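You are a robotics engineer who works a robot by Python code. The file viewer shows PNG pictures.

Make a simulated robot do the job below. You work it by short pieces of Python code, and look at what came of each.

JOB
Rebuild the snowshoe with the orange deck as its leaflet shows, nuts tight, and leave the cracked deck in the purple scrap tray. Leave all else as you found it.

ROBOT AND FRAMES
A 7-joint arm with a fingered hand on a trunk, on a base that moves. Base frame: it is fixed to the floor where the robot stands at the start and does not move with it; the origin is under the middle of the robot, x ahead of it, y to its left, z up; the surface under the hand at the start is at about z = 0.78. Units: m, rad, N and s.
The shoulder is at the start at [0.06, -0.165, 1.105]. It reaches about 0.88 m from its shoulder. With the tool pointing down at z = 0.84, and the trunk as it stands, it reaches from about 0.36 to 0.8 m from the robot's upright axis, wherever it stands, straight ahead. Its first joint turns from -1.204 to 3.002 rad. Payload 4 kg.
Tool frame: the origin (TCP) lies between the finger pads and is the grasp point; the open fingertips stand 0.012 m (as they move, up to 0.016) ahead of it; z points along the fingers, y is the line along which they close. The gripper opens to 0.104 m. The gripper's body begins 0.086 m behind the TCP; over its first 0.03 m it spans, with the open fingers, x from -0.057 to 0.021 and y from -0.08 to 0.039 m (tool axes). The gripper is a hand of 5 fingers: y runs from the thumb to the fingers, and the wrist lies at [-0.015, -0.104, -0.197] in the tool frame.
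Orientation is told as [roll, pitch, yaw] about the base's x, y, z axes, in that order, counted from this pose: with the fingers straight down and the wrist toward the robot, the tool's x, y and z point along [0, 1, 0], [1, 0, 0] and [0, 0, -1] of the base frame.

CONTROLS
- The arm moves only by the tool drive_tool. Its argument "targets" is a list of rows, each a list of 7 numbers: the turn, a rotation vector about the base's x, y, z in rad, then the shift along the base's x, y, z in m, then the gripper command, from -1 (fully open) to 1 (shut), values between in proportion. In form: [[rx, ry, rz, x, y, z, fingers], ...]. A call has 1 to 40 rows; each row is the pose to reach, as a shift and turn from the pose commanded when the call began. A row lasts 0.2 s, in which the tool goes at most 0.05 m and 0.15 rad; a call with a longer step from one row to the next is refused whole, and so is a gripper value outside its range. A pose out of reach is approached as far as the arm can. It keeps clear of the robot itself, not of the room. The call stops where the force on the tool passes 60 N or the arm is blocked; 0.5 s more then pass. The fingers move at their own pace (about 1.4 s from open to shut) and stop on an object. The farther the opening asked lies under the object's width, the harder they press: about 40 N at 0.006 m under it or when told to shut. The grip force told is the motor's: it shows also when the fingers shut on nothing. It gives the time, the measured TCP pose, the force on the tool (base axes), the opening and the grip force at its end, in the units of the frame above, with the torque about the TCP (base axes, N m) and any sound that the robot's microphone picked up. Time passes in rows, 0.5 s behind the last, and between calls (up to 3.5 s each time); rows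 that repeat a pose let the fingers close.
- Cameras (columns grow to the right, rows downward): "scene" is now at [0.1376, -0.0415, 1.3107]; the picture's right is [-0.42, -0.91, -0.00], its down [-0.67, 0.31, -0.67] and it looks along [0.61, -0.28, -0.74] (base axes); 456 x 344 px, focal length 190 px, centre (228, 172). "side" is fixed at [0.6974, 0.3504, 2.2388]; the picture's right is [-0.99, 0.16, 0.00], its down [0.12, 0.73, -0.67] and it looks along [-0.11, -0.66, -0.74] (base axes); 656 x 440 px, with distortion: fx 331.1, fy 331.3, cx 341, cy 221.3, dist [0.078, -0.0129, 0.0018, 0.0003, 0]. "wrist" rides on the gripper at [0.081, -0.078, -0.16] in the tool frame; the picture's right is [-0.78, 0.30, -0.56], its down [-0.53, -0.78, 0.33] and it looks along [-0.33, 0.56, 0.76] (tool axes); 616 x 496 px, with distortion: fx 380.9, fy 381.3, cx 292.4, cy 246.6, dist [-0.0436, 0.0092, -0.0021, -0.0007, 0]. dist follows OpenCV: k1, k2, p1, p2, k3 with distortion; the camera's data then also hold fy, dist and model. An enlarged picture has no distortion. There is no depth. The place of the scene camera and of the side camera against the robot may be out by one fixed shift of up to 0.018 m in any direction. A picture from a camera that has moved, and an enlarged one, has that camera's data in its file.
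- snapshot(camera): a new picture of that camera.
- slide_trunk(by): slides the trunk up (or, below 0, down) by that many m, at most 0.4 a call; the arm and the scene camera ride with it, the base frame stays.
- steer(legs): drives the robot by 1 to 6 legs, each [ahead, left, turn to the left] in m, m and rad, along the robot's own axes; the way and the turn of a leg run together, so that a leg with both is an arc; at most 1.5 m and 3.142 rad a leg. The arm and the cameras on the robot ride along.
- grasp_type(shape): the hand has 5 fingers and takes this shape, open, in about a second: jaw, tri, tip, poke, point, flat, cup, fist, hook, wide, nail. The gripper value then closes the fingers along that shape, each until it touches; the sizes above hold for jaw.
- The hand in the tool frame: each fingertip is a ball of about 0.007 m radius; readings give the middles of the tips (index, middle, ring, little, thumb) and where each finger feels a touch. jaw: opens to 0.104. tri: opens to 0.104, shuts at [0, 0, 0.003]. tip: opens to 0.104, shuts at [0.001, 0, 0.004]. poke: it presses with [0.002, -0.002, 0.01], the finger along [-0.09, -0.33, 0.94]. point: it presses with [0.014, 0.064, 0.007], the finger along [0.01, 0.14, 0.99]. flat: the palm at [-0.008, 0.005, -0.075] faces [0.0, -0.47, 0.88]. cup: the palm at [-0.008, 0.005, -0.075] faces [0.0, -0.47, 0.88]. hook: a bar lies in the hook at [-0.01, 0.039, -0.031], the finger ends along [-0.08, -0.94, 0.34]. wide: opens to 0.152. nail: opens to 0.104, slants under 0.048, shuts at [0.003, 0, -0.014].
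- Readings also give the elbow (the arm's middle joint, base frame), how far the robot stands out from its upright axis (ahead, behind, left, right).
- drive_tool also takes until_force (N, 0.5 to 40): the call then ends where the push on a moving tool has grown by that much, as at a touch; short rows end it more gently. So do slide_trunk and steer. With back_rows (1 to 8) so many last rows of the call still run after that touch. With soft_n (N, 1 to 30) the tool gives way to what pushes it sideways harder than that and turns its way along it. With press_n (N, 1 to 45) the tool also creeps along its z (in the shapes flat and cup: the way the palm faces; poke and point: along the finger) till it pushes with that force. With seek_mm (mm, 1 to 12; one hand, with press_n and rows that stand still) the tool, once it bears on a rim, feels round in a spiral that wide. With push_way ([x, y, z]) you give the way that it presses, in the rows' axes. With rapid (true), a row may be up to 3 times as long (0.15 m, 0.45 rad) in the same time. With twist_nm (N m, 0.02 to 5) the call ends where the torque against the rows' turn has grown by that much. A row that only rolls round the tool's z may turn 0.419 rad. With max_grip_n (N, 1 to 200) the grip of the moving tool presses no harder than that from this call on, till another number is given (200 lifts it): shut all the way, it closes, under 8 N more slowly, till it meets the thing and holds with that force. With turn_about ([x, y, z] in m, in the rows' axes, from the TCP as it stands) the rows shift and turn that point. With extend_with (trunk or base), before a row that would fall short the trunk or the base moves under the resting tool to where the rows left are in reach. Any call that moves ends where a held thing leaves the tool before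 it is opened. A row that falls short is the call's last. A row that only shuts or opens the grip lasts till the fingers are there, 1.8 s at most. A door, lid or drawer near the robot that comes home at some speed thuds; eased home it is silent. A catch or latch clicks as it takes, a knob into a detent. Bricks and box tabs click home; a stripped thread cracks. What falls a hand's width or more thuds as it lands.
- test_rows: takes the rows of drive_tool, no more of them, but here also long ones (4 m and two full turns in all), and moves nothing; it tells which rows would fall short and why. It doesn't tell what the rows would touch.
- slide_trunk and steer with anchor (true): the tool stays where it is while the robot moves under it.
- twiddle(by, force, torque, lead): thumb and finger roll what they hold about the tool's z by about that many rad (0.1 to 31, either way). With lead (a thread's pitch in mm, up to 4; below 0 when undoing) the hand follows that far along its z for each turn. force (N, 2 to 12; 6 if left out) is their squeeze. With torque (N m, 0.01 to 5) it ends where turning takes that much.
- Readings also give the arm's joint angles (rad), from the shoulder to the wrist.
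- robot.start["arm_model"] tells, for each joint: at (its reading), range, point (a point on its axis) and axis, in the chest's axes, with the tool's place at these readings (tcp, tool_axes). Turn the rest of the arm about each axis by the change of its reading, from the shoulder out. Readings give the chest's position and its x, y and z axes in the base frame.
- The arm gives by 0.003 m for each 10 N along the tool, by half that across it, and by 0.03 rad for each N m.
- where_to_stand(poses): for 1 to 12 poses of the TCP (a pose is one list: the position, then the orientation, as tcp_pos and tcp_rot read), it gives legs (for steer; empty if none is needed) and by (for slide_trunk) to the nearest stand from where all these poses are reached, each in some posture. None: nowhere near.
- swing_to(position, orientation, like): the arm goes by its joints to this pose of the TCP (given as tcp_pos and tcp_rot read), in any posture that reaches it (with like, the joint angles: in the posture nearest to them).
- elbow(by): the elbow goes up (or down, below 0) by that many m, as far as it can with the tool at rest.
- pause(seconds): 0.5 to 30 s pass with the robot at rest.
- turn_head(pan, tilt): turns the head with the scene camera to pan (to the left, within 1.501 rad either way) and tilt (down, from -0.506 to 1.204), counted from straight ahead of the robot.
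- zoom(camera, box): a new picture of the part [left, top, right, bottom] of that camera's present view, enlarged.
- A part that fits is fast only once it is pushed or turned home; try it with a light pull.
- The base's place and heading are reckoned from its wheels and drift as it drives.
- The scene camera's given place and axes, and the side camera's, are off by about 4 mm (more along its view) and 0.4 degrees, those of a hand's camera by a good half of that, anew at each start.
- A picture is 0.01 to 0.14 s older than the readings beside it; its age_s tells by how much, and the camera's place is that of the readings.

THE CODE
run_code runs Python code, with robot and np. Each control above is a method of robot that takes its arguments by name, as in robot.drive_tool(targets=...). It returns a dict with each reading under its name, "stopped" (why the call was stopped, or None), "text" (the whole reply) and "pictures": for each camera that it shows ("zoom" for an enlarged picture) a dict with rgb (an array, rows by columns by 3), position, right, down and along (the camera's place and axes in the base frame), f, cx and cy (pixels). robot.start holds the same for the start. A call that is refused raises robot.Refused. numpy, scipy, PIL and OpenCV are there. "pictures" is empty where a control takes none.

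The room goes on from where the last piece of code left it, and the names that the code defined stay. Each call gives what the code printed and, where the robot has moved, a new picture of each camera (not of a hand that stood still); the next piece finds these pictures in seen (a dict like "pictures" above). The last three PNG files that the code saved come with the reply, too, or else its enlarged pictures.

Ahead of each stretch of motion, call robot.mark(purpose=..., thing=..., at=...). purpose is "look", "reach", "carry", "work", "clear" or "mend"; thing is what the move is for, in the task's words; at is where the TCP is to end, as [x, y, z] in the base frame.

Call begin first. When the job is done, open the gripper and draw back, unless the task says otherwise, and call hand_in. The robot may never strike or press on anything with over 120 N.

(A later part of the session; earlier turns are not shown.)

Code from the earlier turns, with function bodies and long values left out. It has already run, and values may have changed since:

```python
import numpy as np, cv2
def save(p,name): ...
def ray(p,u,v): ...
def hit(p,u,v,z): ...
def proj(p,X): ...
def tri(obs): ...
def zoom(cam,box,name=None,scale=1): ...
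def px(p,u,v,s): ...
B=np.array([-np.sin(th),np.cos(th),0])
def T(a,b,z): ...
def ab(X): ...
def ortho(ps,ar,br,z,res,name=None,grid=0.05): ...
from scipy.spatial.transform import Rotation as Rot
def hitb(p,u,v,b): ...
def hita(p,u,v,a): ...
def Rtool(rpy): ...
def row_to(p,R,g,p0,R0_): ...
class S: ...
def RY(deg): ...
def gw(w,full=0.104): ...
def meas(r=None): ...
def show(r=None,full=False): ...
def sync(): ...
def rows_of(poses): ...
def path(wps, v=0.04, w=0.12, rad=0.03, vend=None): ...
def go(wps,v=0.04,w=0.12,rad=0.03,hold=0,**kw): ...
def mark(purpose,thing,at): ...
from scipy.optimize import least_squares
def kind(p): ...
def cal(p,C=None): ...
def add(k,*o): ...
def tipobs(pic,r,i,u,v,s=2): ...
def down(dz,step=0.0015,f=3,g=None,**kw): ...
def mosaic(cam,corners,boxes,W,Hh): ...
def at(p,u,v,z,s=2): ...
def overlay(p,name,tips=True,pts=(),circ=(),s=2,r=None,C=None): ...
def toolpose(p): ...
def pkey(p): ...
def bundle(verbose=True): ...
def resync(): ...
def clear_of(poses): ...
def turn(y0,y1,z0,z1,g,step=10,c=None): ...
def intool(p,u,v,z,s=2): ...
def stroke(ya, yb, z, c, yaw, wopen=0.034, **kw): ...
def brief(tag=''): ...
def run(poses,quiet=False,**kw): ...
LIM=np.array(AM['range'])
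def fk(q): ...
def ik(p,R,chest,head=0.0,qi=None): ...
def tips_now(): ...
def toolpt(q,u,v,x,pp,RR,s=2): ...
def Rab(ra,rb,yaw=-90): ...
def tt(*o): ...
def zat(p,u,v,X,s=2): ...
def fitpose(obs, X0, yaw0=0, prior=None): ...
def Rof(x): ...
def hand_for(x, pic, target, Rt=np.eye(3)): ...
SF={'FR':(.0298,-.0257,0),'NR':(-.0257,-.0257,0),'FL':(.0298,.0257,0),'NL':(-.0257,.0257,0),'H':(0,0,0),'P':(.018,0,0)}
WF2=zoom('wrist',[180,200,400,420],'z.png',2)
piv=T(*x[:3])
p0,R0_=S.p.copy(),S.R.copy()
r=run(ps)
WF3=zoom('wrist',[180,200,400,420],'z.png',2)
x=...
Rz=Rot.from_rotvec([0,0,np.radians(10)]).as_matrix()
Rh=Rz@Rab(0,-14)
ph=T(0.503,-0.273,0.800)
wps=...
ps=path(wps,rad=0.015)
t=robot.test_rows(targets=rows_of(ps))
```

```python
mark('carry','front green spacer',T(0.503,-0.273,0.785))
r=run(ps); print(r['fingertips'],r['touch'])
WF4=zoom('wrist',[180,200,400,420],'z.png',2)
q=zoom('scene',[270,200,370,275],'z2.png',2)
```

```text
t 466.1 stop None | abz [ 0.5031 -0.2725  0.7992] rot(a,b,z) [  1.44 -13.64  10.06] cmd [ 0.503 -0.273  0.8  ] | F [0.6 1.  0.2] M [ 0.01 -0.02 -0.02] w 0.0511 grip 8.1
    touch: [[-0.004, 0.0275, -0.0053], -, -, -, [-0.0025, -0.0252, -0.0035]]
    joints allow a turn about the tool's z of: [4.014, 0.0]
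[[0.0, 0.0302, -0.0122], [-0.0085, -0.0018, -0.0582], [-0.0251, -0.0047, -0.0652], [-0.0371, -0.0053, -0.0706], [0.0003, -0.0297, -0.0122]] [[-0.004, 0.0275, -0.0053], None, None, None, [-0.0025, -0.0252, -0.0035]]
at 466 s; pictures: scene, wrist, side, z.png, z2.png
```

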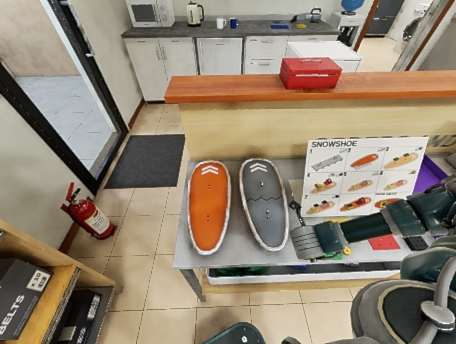

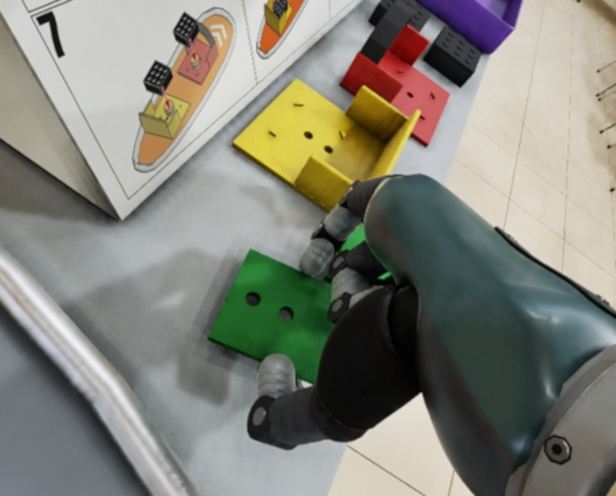

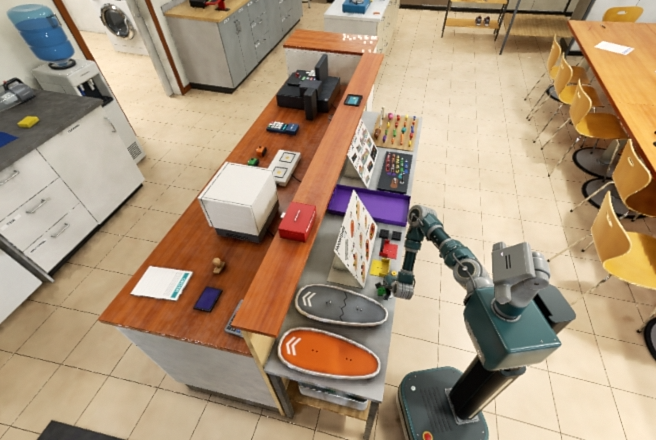

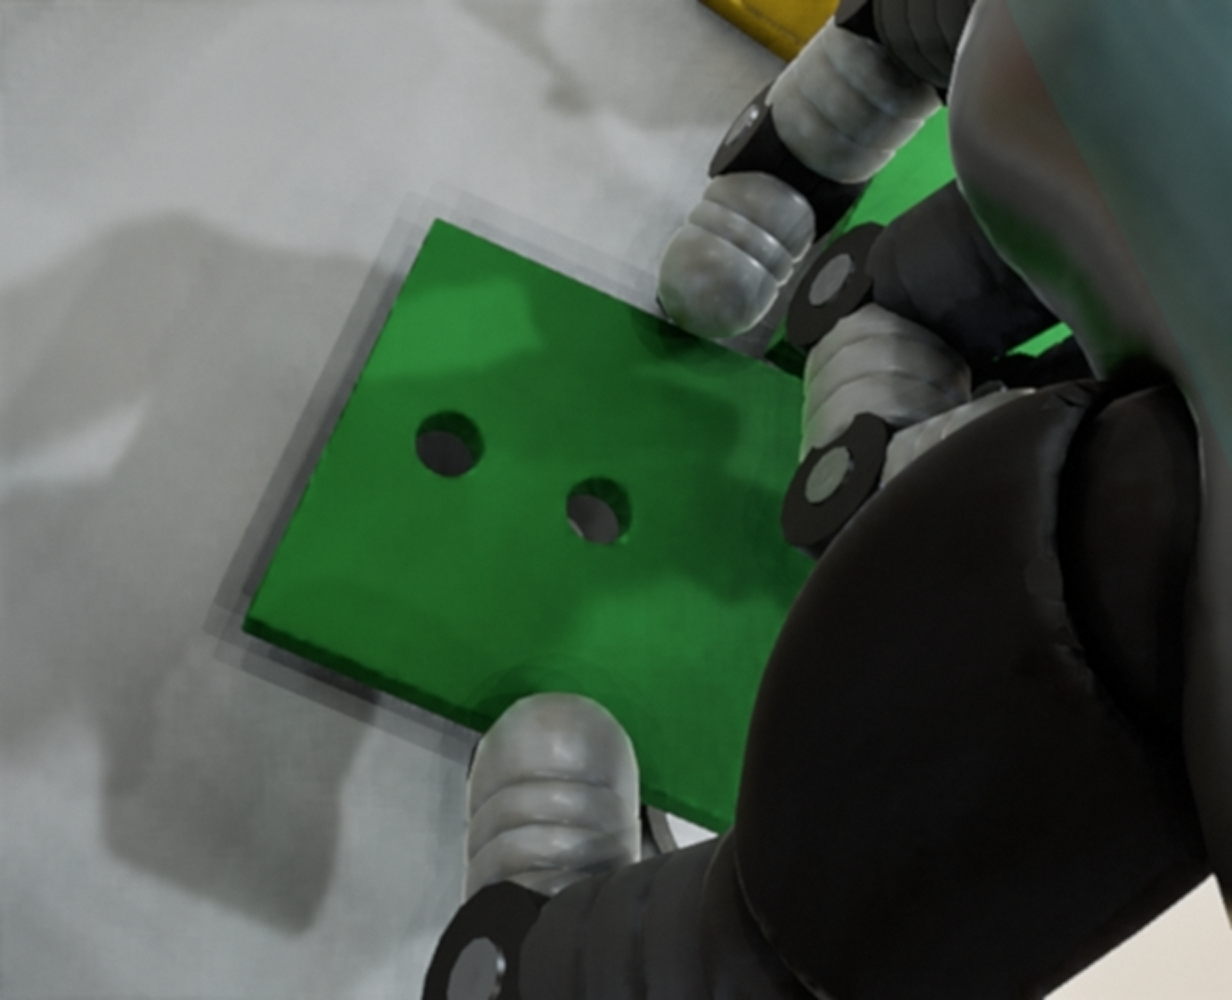

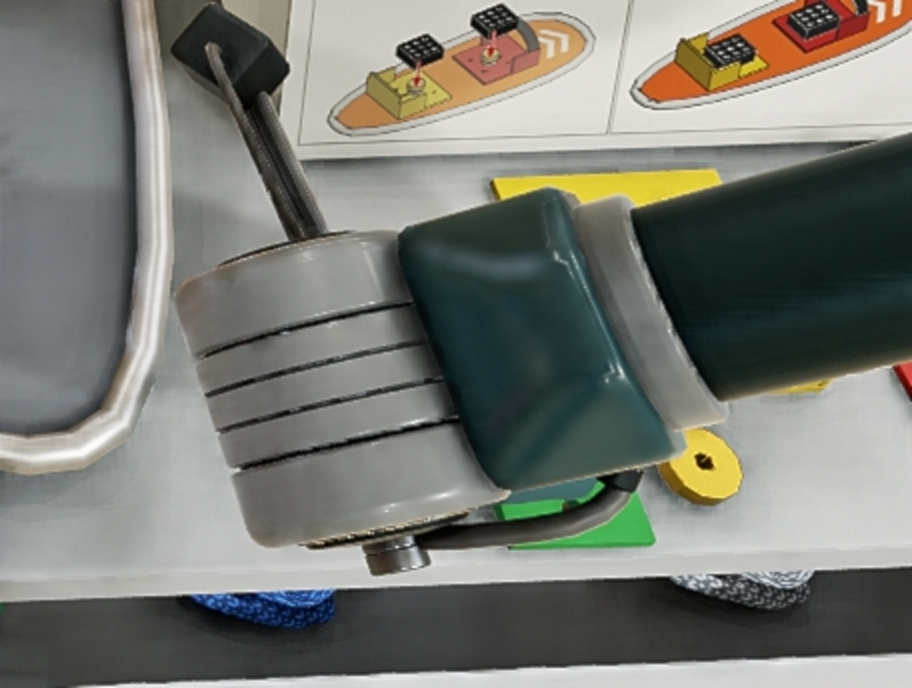

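```python
WF4=zoom('wrist',[180,200,400,420])
x=fitpose([(WF4,438,218,2,SF['FR']),(WF4,245,617,2,SF['FL']),(WF4,449,443,2,SF['P']),(WF4,599,511,2,SF['H'])],[0.503,-0.273,0.807],10)
for k in SF: print(k,np.round(ab(T(*x[:3])+Rof(x)@T(*SF[k])),4))
print(at(WF4,783,337,0.798)); print(tips_now())
overlay(WF4,'z.png',pts=[T(0.492,-0.308,0.798),T(0.503,-0.274,0.7865)],circ=[(T(0.503,-0.274,0.7865),0.0115),(T(0.468,-0.2625,0.7865),0.0115)])
```

```text
origin [ 0.5028 -0.2731  0.8048] tilt a,b / yaw [-1.77  6.02  8.96] rms mm 0.096
FR [ 0.5361 -0.2939  0.802 ]
NR [ 0.4816 -0.3025  0.808 ]
FL [ 0.5281 -0.2432  0.8013]
NL [ 0.4736 -0.2517  0.8073]
H [ 0.5028 -0.2731  0.8048]
P [ 0.5205 -0.2704  0.8029]
[ 0.49266473 -0.31050893  0.798     ]
[[ 0.5061937  -0.30313848  0.811     ]
 [ 0.48069399 -0.27586642  0.853     ]
 [ 0.46323204 -0.27558315  0.856     ]
 [ 0.45008133 -0.27783232  0.859     ]
 [ 0.49580415 -0.24461449  0.81      ]]
at 466 s; pictures: scene, wrist, side, z.png
```

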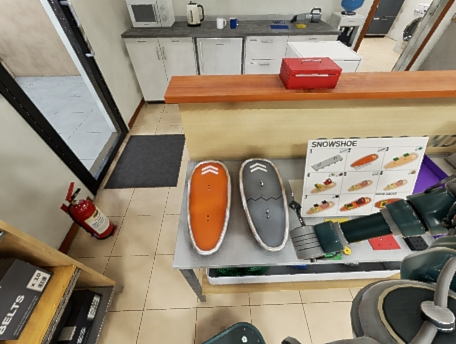

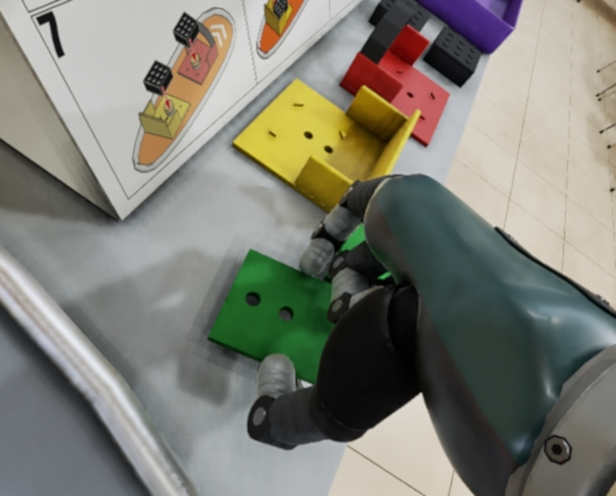

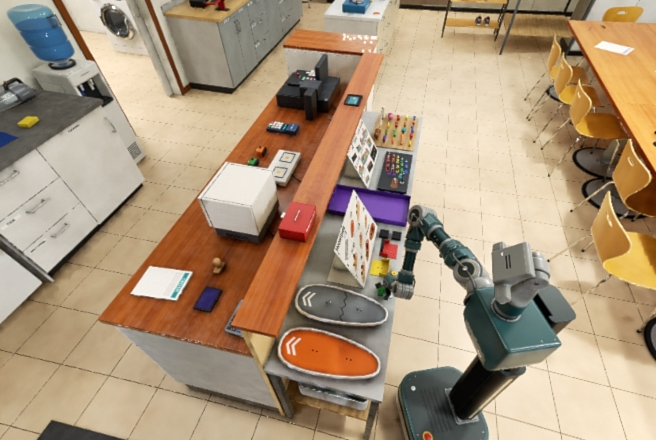

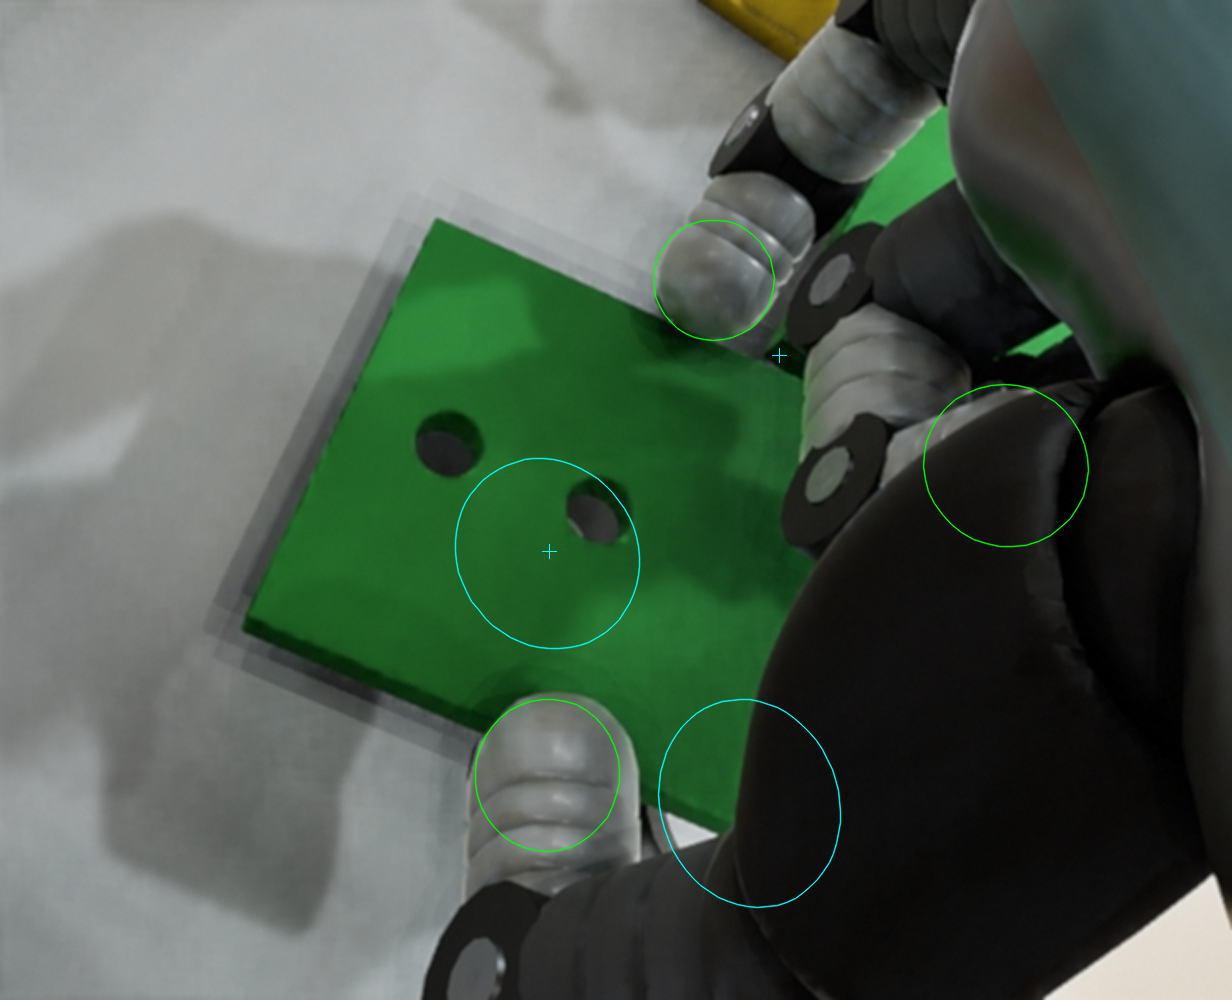

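```python
piv=T(*x[:3]); p0,R0_=S.p.copy(),S.R.copy(); ps=[]
for t in (0.15,0.4,0.62,0.8,0.92,1.0):
    Rd=Rot.from_rotvec(np.radians(-3*min(1,t*1.5))*(Rz@B)).as_matrix()
    ps.append((piv+Rd@(p0-piv)+T(0.0,0.0005*t,-0.0122*t),Rd@R0_,1.0))
r=run(ps,until_force=2.5); print(r['fingertips'],r['touch'])
WF5=zoom('wrist',[180,200,400,420],'z.png',2)
```

```text
t 467.6 stop None | abz [ 0.5034 -0.2737  0.7862] rot(a,b,z) [  1.45 -17.03  10.02] cmd [ 0.5032 -0.2725  0.7878] | F [-0.3  0.3  0.3] M [-0.02  0.01  0.  ] w 0.0511 grip 8.0
    touch: [[-0.0039, 0.0262, -0.0052], -, -, -, [-0.0035, -0.0244, -0.0048]]
    joints allow a turn about the tool's z of: [3.84, 0.0]
[[0.0, 0.0302, -0.0122], [-0.0085, -0.0018, -0.0582], [-0.0251, -0.0047, -0.0652], [-0.0371, -0.0053, -0.0706], [0.0003, -0.0297, -0.0122]] [[-0.0039, 0.0262, -0.0052], None, None, None, [-0.0035, -0.0244, -0.0048]]
at 468 s; pictures: scene, wrist, side, z.png
```

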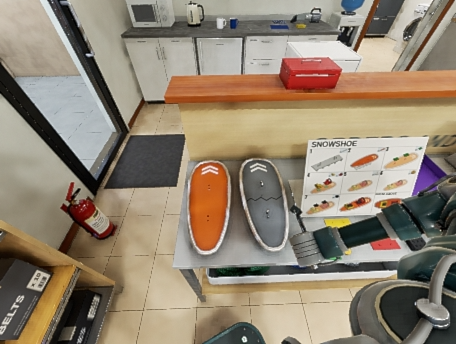

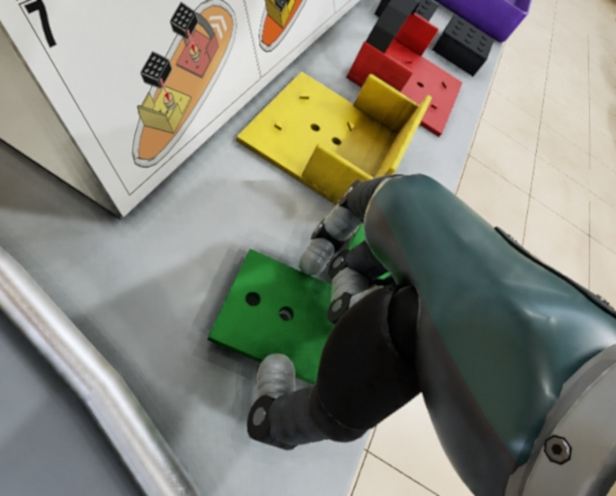

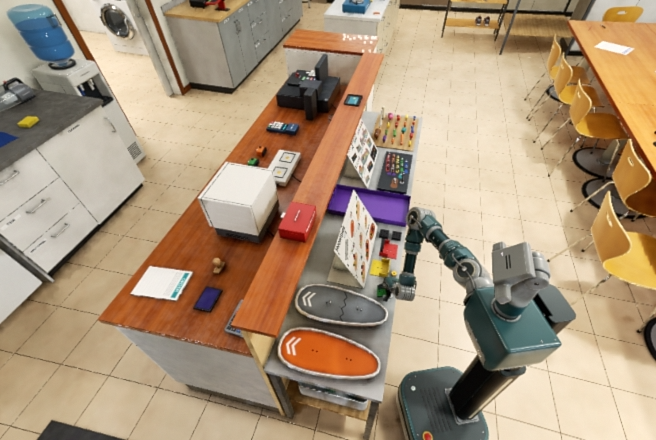

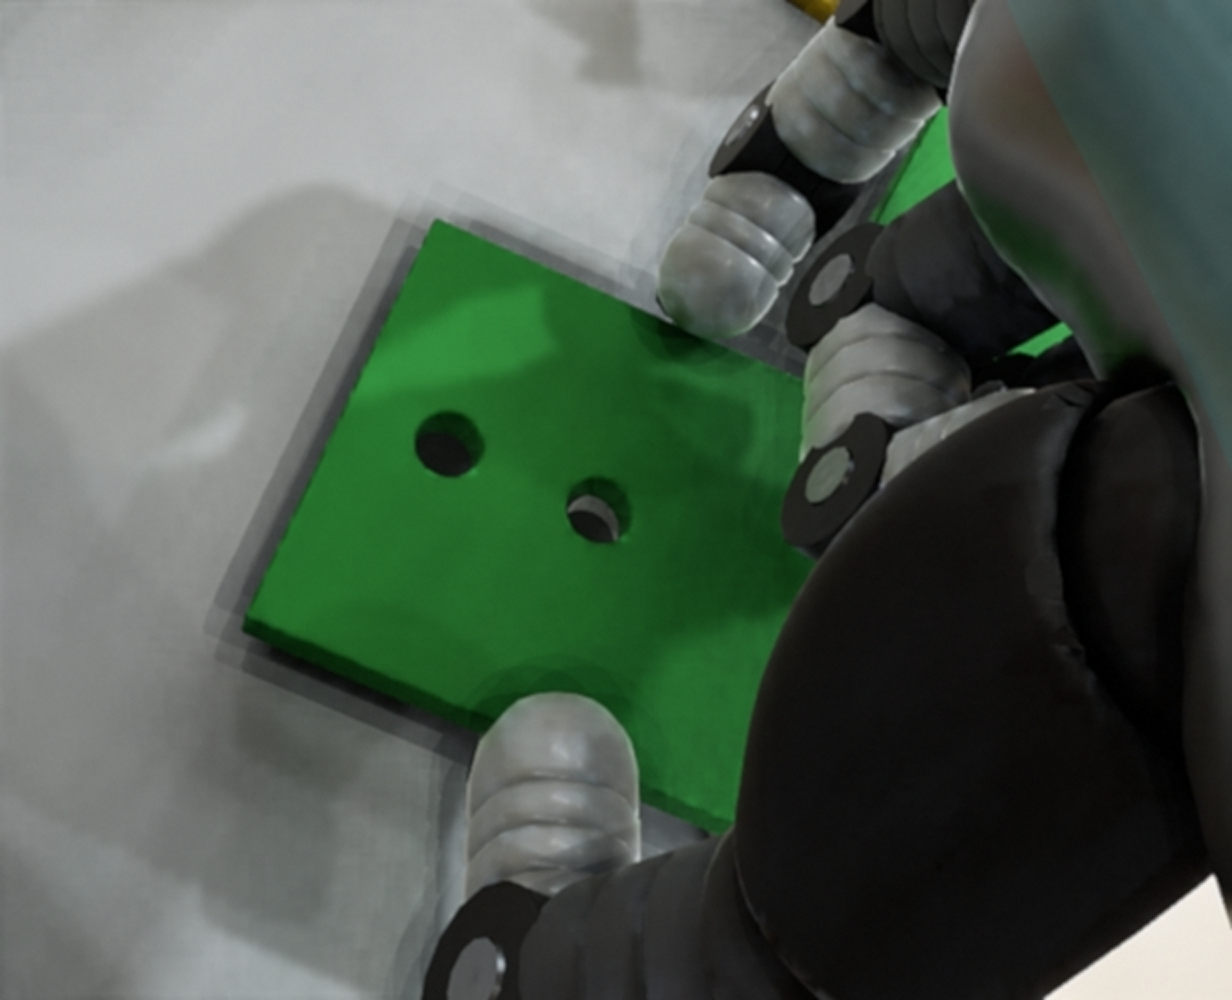

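```python
TR=zoom('side',[315,155,435,245],'z1.png',2)
DK=zoom('side',[270,275,400,390],'z2.png',2)
DS=zoom('scene',[180,150,310,260],'z3.png',2)
```

```text
at 468 s; pictures: z1.png, z2.png, z3.png
```

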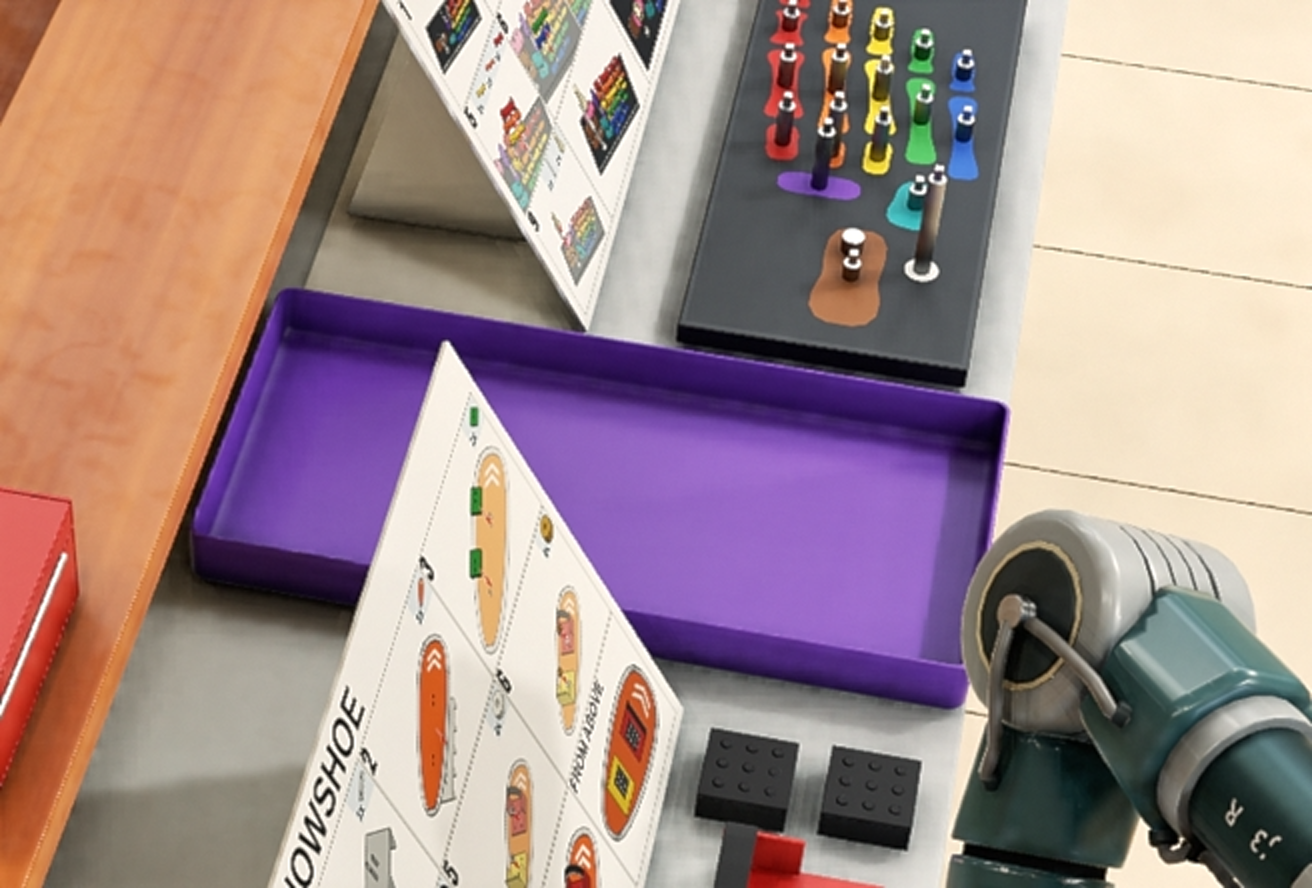

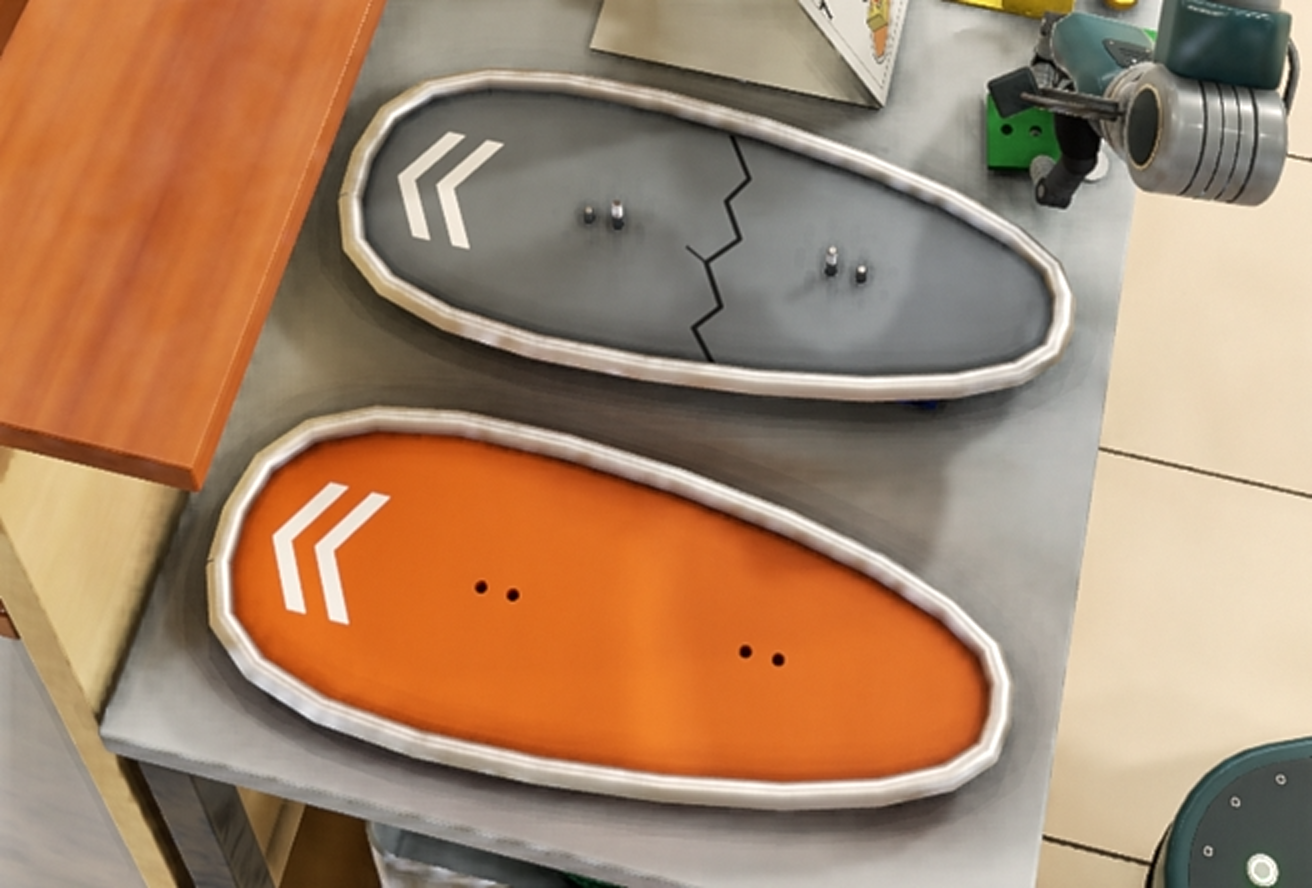

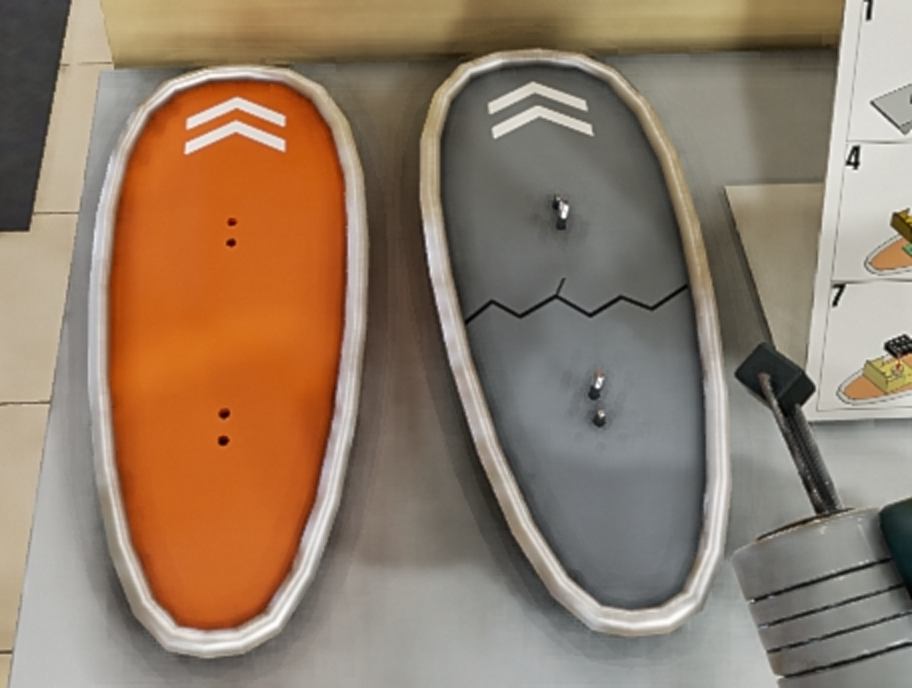

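```python
for n,(u,v) in dict(farL_bot=(195,578),nearL_bot=(962,707),leaf2foot=(586,328),leaf1foot=(682,708),board=(677,340),board2=(965,385)).items(): print(n,np.round(at(TR,u,v,0.7815),4))
Xb=T(*at(TR,195,578,0.7815)); zt=zat(TR,193,535,Xb); print('wall top',zt)
for z in (0.815,0.822):
  for n,(u,v) in dict(farL=(191,534),nearL=(969,668),nearR=(1009,402),farR=(279,288)).items(): print(z,n,np.round(at(TR,u,v,z),4))
print('leaf top R',at(TR,446,342,1.05), 'pad tops',at(TR,750,765,0.803),at(TR,873,783,0.803))
ortho([cal(DK)],(0.44,0.94),(-0.27,0.22),0.816,0.0005,'z1.png',grid=0.05)
ortho([cal(DS)],(0.44,0.94),(-0.27,0.22),0.816,0.0005,'z2.png',grid=0.05)
ortho([cal(TR)],(0.40,0.95),(-1.1,-0.6),0.82,0.0005,'z3.png',grid=0.05);
```

```text
farL_bot [ 0.9079 -0.7345  0.7815]
nearL_bot [ 0.4375 -0.7366  0.7815]
leaf2foot [ 0.7146 -1.0156  0.7815]
leaf1foot [ 0.5991 -0.6976  0.7815]
board [ 0.654  -1.0177  0.7815]
board2 [ 0.4645 -1.0177  0.7815]
wall top 0.8192639814937686
0.815 farL [ 0.9105 -0.739   0.815 ]
0.815 nearL [ 0.4383 -0.7373  0.815 ]
0.815 nearR [ 0.4368 -0.971   0.815 ]
0.815 farR [ 0.9127 -0.9707  0.815 ]
0.822 farL [ 0.9086 -0.7324  0.822 ]
0.822 nearL [ 0.4386 -0.7307  0.822 ]
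0.822 nearR [ 0.4371 -0.9633  0.822 ]
0.822 farR [ 0.9107 -0.963   0.822 ]
leaf top R [ 0.74745365 -0.68897917  1.05      ] pad tops [ 0.55266041 -0.64410144  0.803     ] [ 0.48213527 -0.64683935  0.803     ]
at 468 s; pictures: z1.png, z2.png, z3.png
```

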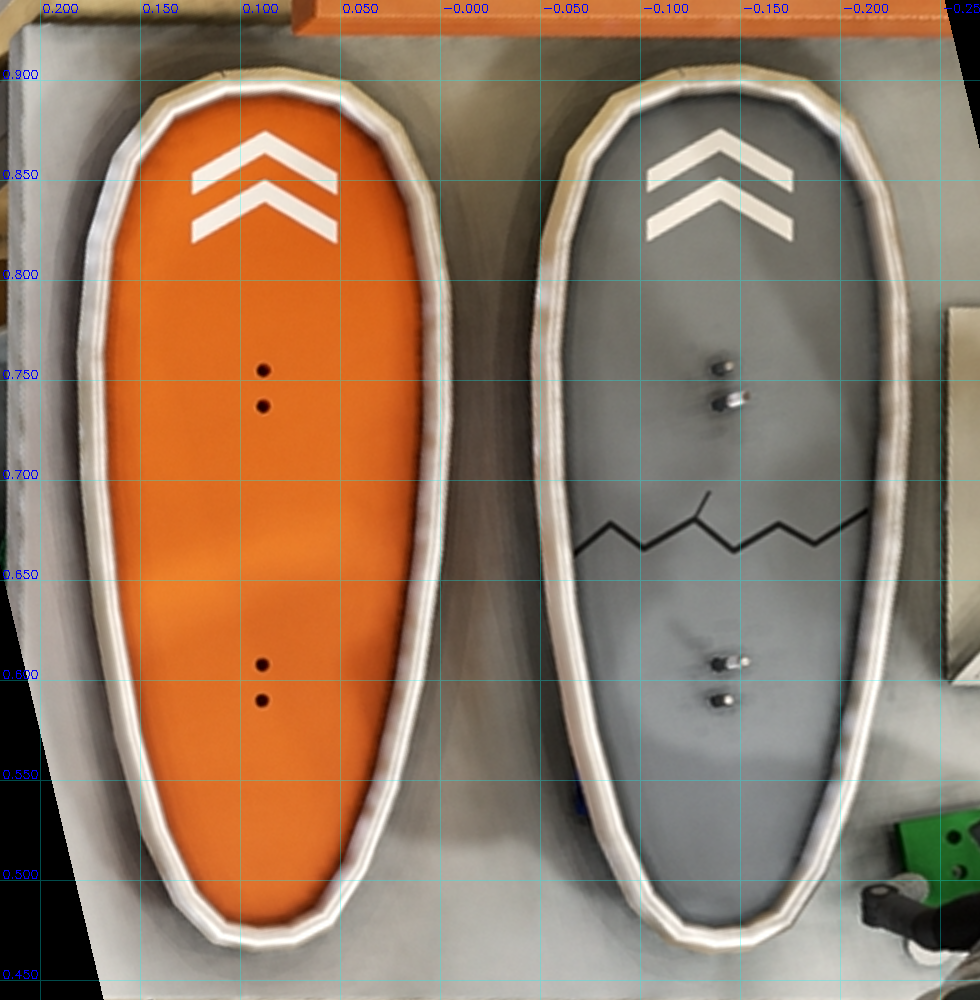

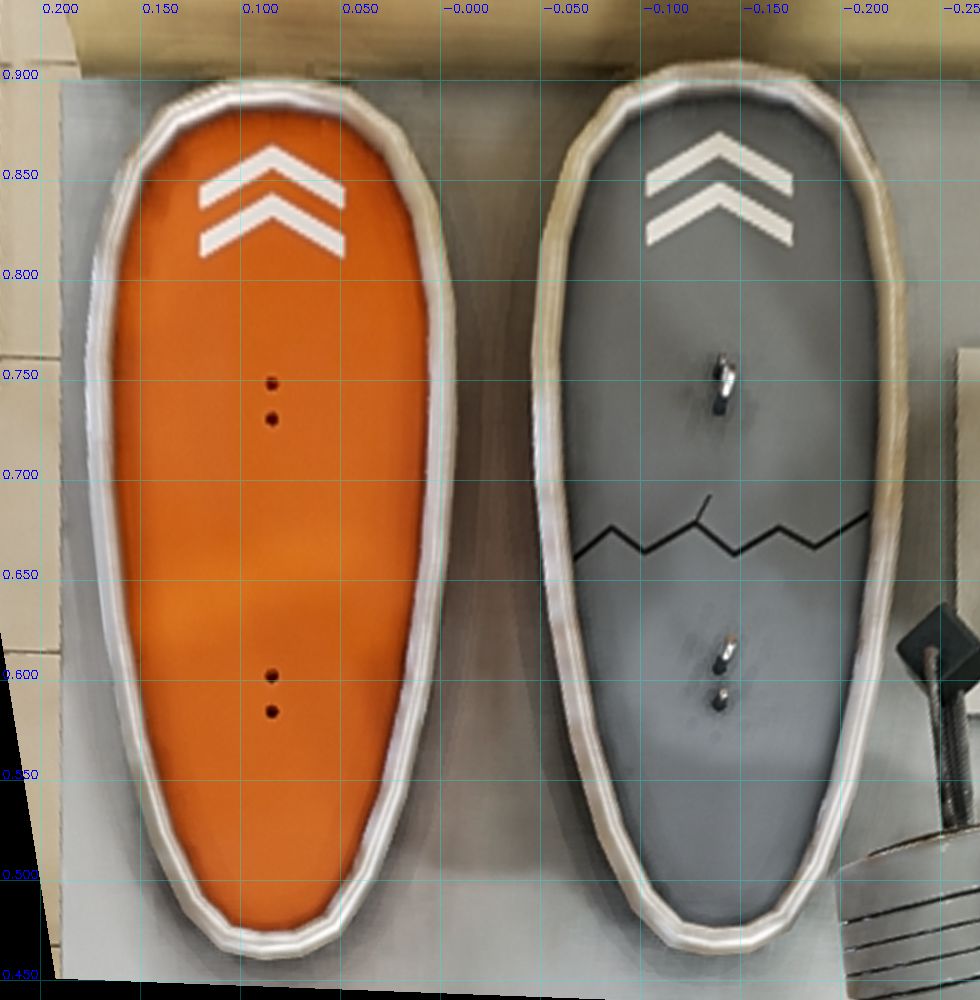

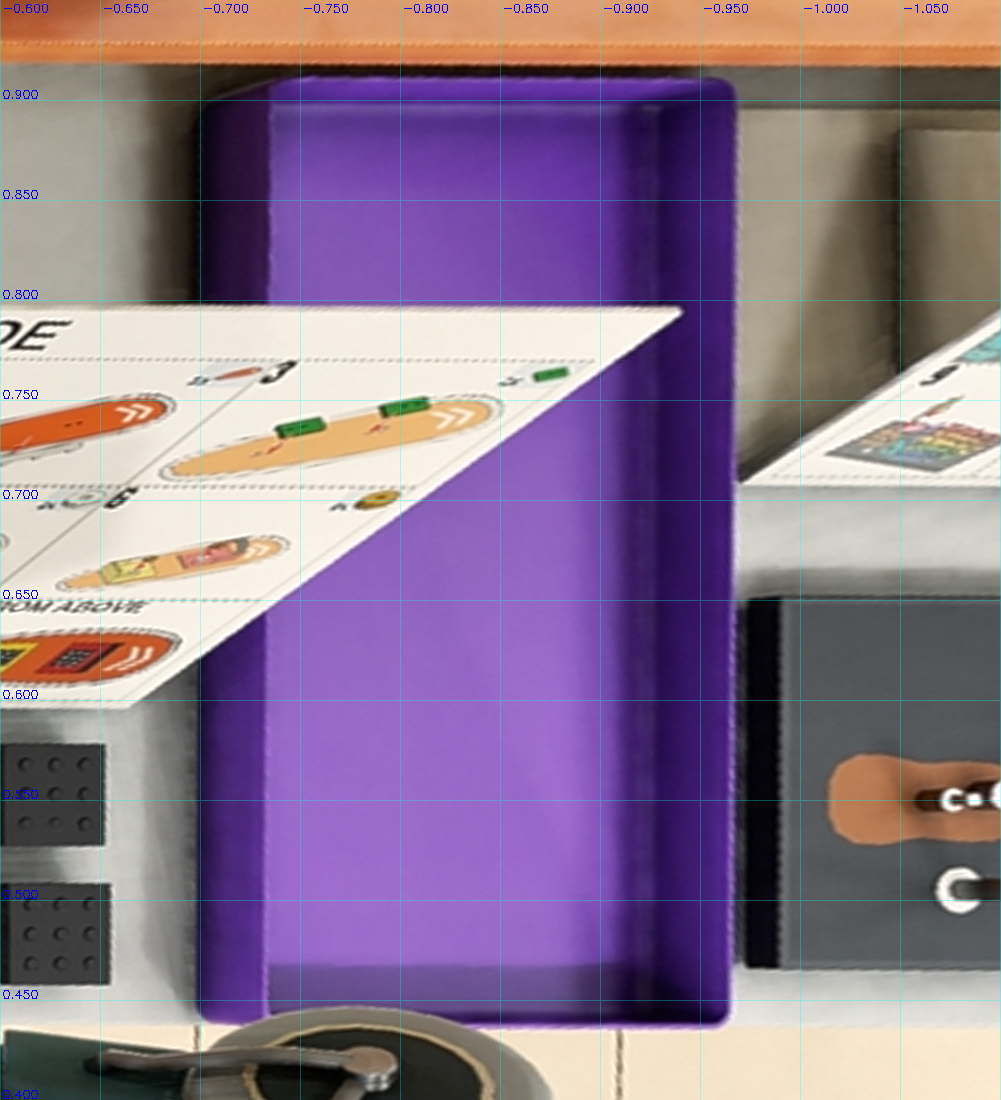

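```python
RD=Rot.from_rotvec([0,0,np.radians(2.3)]).as_matrix()@Rab(-20,0,90)
GD=T(0.692,-0.0535,0.8194)
g_o=gw(0.064)
up=[(S.p+[0,0,0.02],None,g_o,0.012),(T(0.53,-0.21,0.875),Rab(0,-3,-60),g_o)]
wps=up+[(T(0.60,-0.11,0.90),Rab(-6,0,20),gw(0.06)),(GD+[0,0,0.06],RD,gw(0.03)),(GD+[0,0,0.025],RD,gw(0.026),0.015),(GD,RD,gw(0.026),0.008)]
ps=path(wps,v=0.04,w=0.14); print(len(ps),clear_of(ps))
t=robot.test_rows(targets=rows_of(ps[:40])); print(t['text'])
print(LIM)
```

```text
31 {'leaflet': (0.069, 'fing'), 'counter': (0.066, 'wrist'), 'panel': (0.16, 'wrist')}
would fall short: row 21, 22, 23, 24, 25, 26, 27, 28, 29, 30, 31 (row 21: joint 7 at its end (1 is at the shoulder); short by 0.004 m and 0.035 rad; another posture of the arm reaches the last pose; with extend_with the robot looks for a place from which the rows are in reach)
fingertips at the last pose, as now bent (base frame): [[0.628, -0.286, 0.819], [0.633, -0.303, 0.873], [0.648, -0.309, 0.881], [0.66, -0.311, 0.887], [0.61, -0.339, 0.84]]
[[-1.15192  2.96706]
 [-0.40143  2.56563]
 [-2.56563  2.56563]
 [ 0.03491  2.51327]
 [-2.86234  2.86234]
 [-2.00713  2.00713]
 [-3.00197  3.00197]]
at 468 s; pictures: scene, wrist, side
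```

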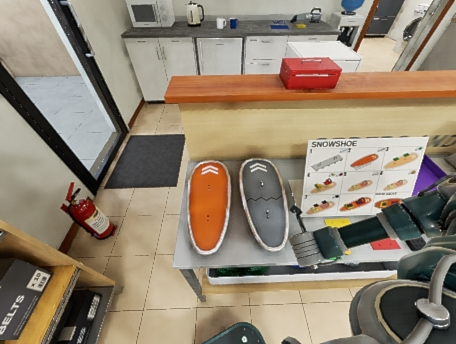

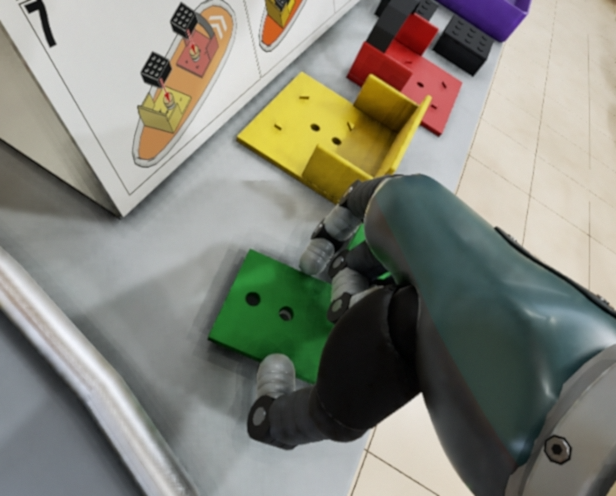

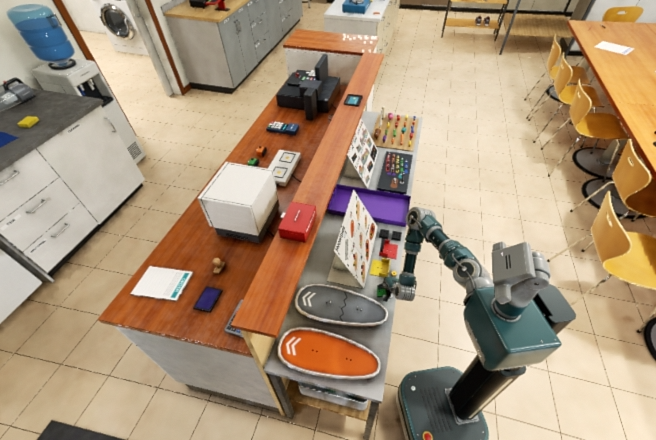

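```python
ch=np.array(S.r['chest position']); print(ab(ch),S.r['joint angles'])
qi=np.array([1.3,0.8,-1.8,1.2,-2.1,1.6,2.5])
def tst(n,p,R,ch,head=0,qi=qi):
    m,q,e=ik(p,R,ch,head,qi); print(n,'margin %.2f'%m,np.round(q,2),'elbow',np.round(ab(e),3),'wrist',np.round(ab(p+R@np.array([-0.015,-0.104,-0.197])),3))
    return q
tst('grey',GD,RD,ch)
tst('grey up',GD+[0,0,0.06],RD,ch)
tst('orange',T(0.692,0.172,0.812),RD,ch)
tst('back',T(0.45,-0.0535,0.95),RD,ch)
tst('high',T(0.58,-0.0535,1.13),RD,ch)
ch2=ch+T(0,-0.70,0)
tst('tray',T(0.68,-0.78,0.80),RD,ch2)
tst('tray vertical',T(0.68,-0.78,0.80),RY(92),ch2)
RD2=Rot.from_rotvec([0,0,np.radians(2.3)]).as_matrix()@Rab(-20,0,-90)
q2=np.array(S.r['joint angles'])
tst('grey thumb out',GD,RD2,ch,qi=q2)
tst('orange thumb out',T(0.692,0.172,0.812),RD2,ch,qi=q2)
print(ab(ch+np.array([0.06,-0.165,0])))
wps=[(S.p+[0,0,0.02],None,g_o,0.012),(T(0.53,-0.21,0.875),Rab(0,-3,-95),g_o),(T(0.60,-0.11,0.90),Rab(-6,0,-180),gw(0.06)),(GD+[0,0,0.06],RD,gw(0.03)),(GD+[0,0,0.025],RD,gw(0.026),0.015),(GD,RD,gw(0.026),0.008)]
ps=path(wps,v=0.04,w=0.14); print(len(ps),clear_of(ps))
t=robot.test_rows(targets=rows_of(ps[:40])); print(t['text'])
```

```text
[ 0.10172071 -0.00373466  1.2512    ] [0.899, 1.388, -1.984, 2.171, -2.815, 1.485, 0.065]
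grey margin 0.75 [ 0.75  0.85 -0.92  1.37 -1.83  1.26  2.25] elbow [ 0.469 -0.292  1.088] wrist [ 0.708 -0.083  1.04 ]
grey up margin 0.66 [ 1.13  0.99 -1.39  1.47 -1.57  1.15  2.34] elbow [ 0.494 -0.312  1.17 ] wrist [ 0.708 -0.083  1.1  ]
orange margin 0.64 [ 0.88  0.24 -0.81  0.96 -2.21  1.35  2.36] elbow [ 0.488 -0.091  1.05 ] wrist [0.708 0.142 1.033]
back margin 0.08 [ 0.3   1.15 -0.5   2.44 -1.9   1.48  2.92] elbow [ 0.391 -0.39   1.115] wrist [ 0.466 -0.083  1.171]
high margin 0.36 [ 2.35  1.14 -2.2   1.98 -1.12  1.28  2.64] elbow [ 0.443 -0.365  1.354] wrist [ 0.596 -0.083  1.351]
tray margin 0.79 [ 0.67  0.89 -0.88  1.39 -1.82  1.22  2.21] elbow [ 0.453 -1.01   1.084] wrist [ 0.696 -0.81   1.021]
tray vertical margin 1.17 [ 0.91  1.07 -1.39  1.31 -1.06  0.83  1.77] elbow [ 0.462 -1.042  1.145] wrist [ 0.699 -0.883  0.997]
grey thumb out margin 0.27 [ 1.4   0.32 -2.29  1.08 -1.73  1.74 -0.36] elbow [ 0.548 -0.092  1.184] wrist [0.67  0.111 0.969]
orange thumb out margin -9.00 [  1.08  -0.31  18.67   0.16 -22.76   1.99  -0.83] elbow [0.446 0.08  1.116] wrist [0.67  0.336 0.962]
[ 0.22074749 -0.13279908  1.2512    ]
33 {'leaflet': (0.08, 'cam'), 'counter': (0.051, 'wrist'), 'panel': (0.148, 'wrist')}
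would fall short: row 27, 28, 29, 30, 31, 32, 33 (row 27: joint 7 at its end (1 is at the shoulder); short by 0.001 m and 0.646 rad; another posture of the arm reaches the last pose; with extend_with the robot looks for a place from which the rows are in reach)
fingertips at the last pose, as now bent (base frame): [[0.628, -0.286, 0.819], [0.633, -0.303, 0.873], [0.648, -0.309, 0.881], [0.66, -0.311, 0.887], [0.61, -0.339, 0.84]]
at 468 s; pictures: scene, wrist, side
```

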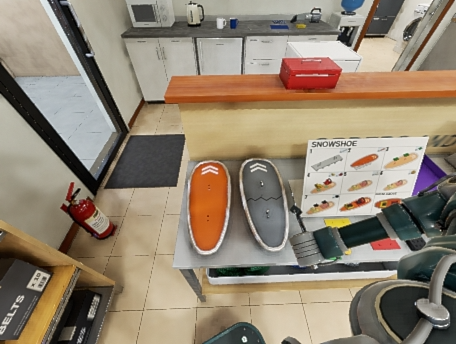

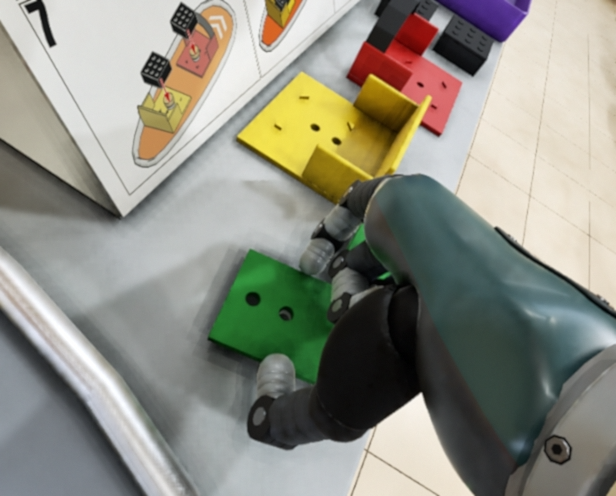

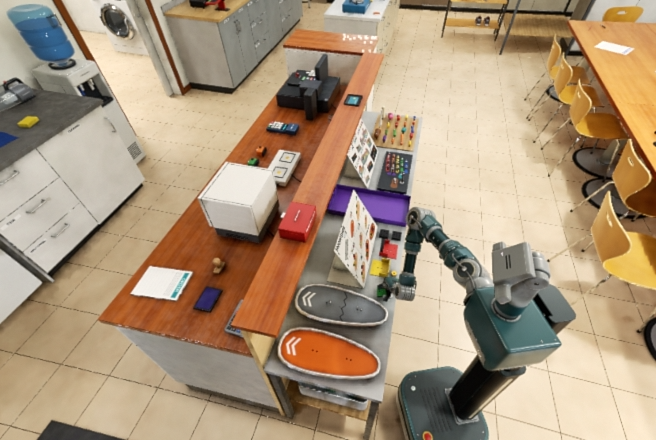

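```python
def ikc(p,R,ch,qi,head=0):
    Rh=Rot.from_rotvec([0,0,head]).as_matrix(); pl=Rh.T@(p-ch);Rl=Rh.T@R
    def res(x):
        a,b,_=fk(x);return np.r_[100*(a-pl),30*Rot.from_matrix(b@Rl.T).as_rotvec(),0.1*(x-qi)]
    return least_squares(res,qi).x
q=np.array(S.r['joint angles'])
for i,(p,R,g) in enumerate(ps):
    q=ikc(p,R,ch,q)
    if i%3==0 or i==len(ps)-1: print(i+1,np.round(ab(p),3),np.round(q,2))
for n in (24,26,27):
    t=robot.test_rows(targets=rows_of(ps[:n])); print(n,t['text'].split('\n')[0])
t=robot.test_rows(targets=rows_of([ps[3],ps[8],ps[14],ps[20],ps[26],ps[-1]])); print(t['text'])
```

```text
1 [ 0.503 -0.272  0.794] [ 0.91  1.39 -1.98  2.18 -2.8   1.49  0.05]
4 [ 0.522 -0.229  0.855] [ 1.09  1.34 -1.81  2.2  -2.31  1.72 -0.08]
7 [ 0.544 -0.19   0.88 ] [ 1.17  1.18 -1.67  2.01 -1.9   1.87  0.13]
10 [ 0.563 -0.162  0.887] [ 1.17  1.08 -1.59  1.8  -1.66  1.89  0.41]
13 [ 0.583 -0.135  0.894] [ 1.18  1.01 -1.52  1.61 -1.46  1.87  0.69]
16 [ 0.604 -0.11   0.897] [ 1.17  0.97 -1.46  1.46 -1.32  1.79  0.96]
19 [ 0.627 -0.094  0.894] [ 1.16  0.98 -1.43  1.42 -1.29  1.62  1.28]
22 [ 0.651 -0.079  0.889] [ 1.15  0.99 -1.41  1.42 -1.32  1.43  1.63]
25 [ 0.675 -0.064  0.883] [ 1.15  1.   -1.41  1.45 -1.43  1.24  2.03]
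28 [ 0.692 -0.053  0.863] [ 1.13  0.98 -1.43  1.45 -1.56  1.11  2.33]
31 [ 0.692 -0.053  0.831] [ 1.09  0.94 -1.45  1.39 -1.57  1.05  2.3 ]
33 [ 0.692 -0.053  0.819] [ 1.07  0.93 -1.45  1.37 -1.57  1.03  2.28]
24 every row is in reach
26 every row is in reach
27 would fall short: row 27 (row 27: joint 7 at its end (1 is at the shoulder); short by 0.001 m and 0.646 rad; another posture of the arm reaches the last pose; with extend_with the robot looks for a place from which the rows are in reach)
would fall short: row 5, 6 (row 5: joint 7 at its end (1 is at the shoulder); short by 0.006 m and 0.628 rad; another posture of the arm reaches the last pose; with extend_with the robot looks for a place from which the rows are in reach)
fingertips at the last pose, as now bent (base frame): [[0.628, -0.286, 0.819], [0.633, -0.303, 0.873], [0.648, -0.309, 0.881], [0.66, -0.311, 0.887], [0.61, -0.339, 0.84]]
at 468 s; pictures: scene, wrist, side
```

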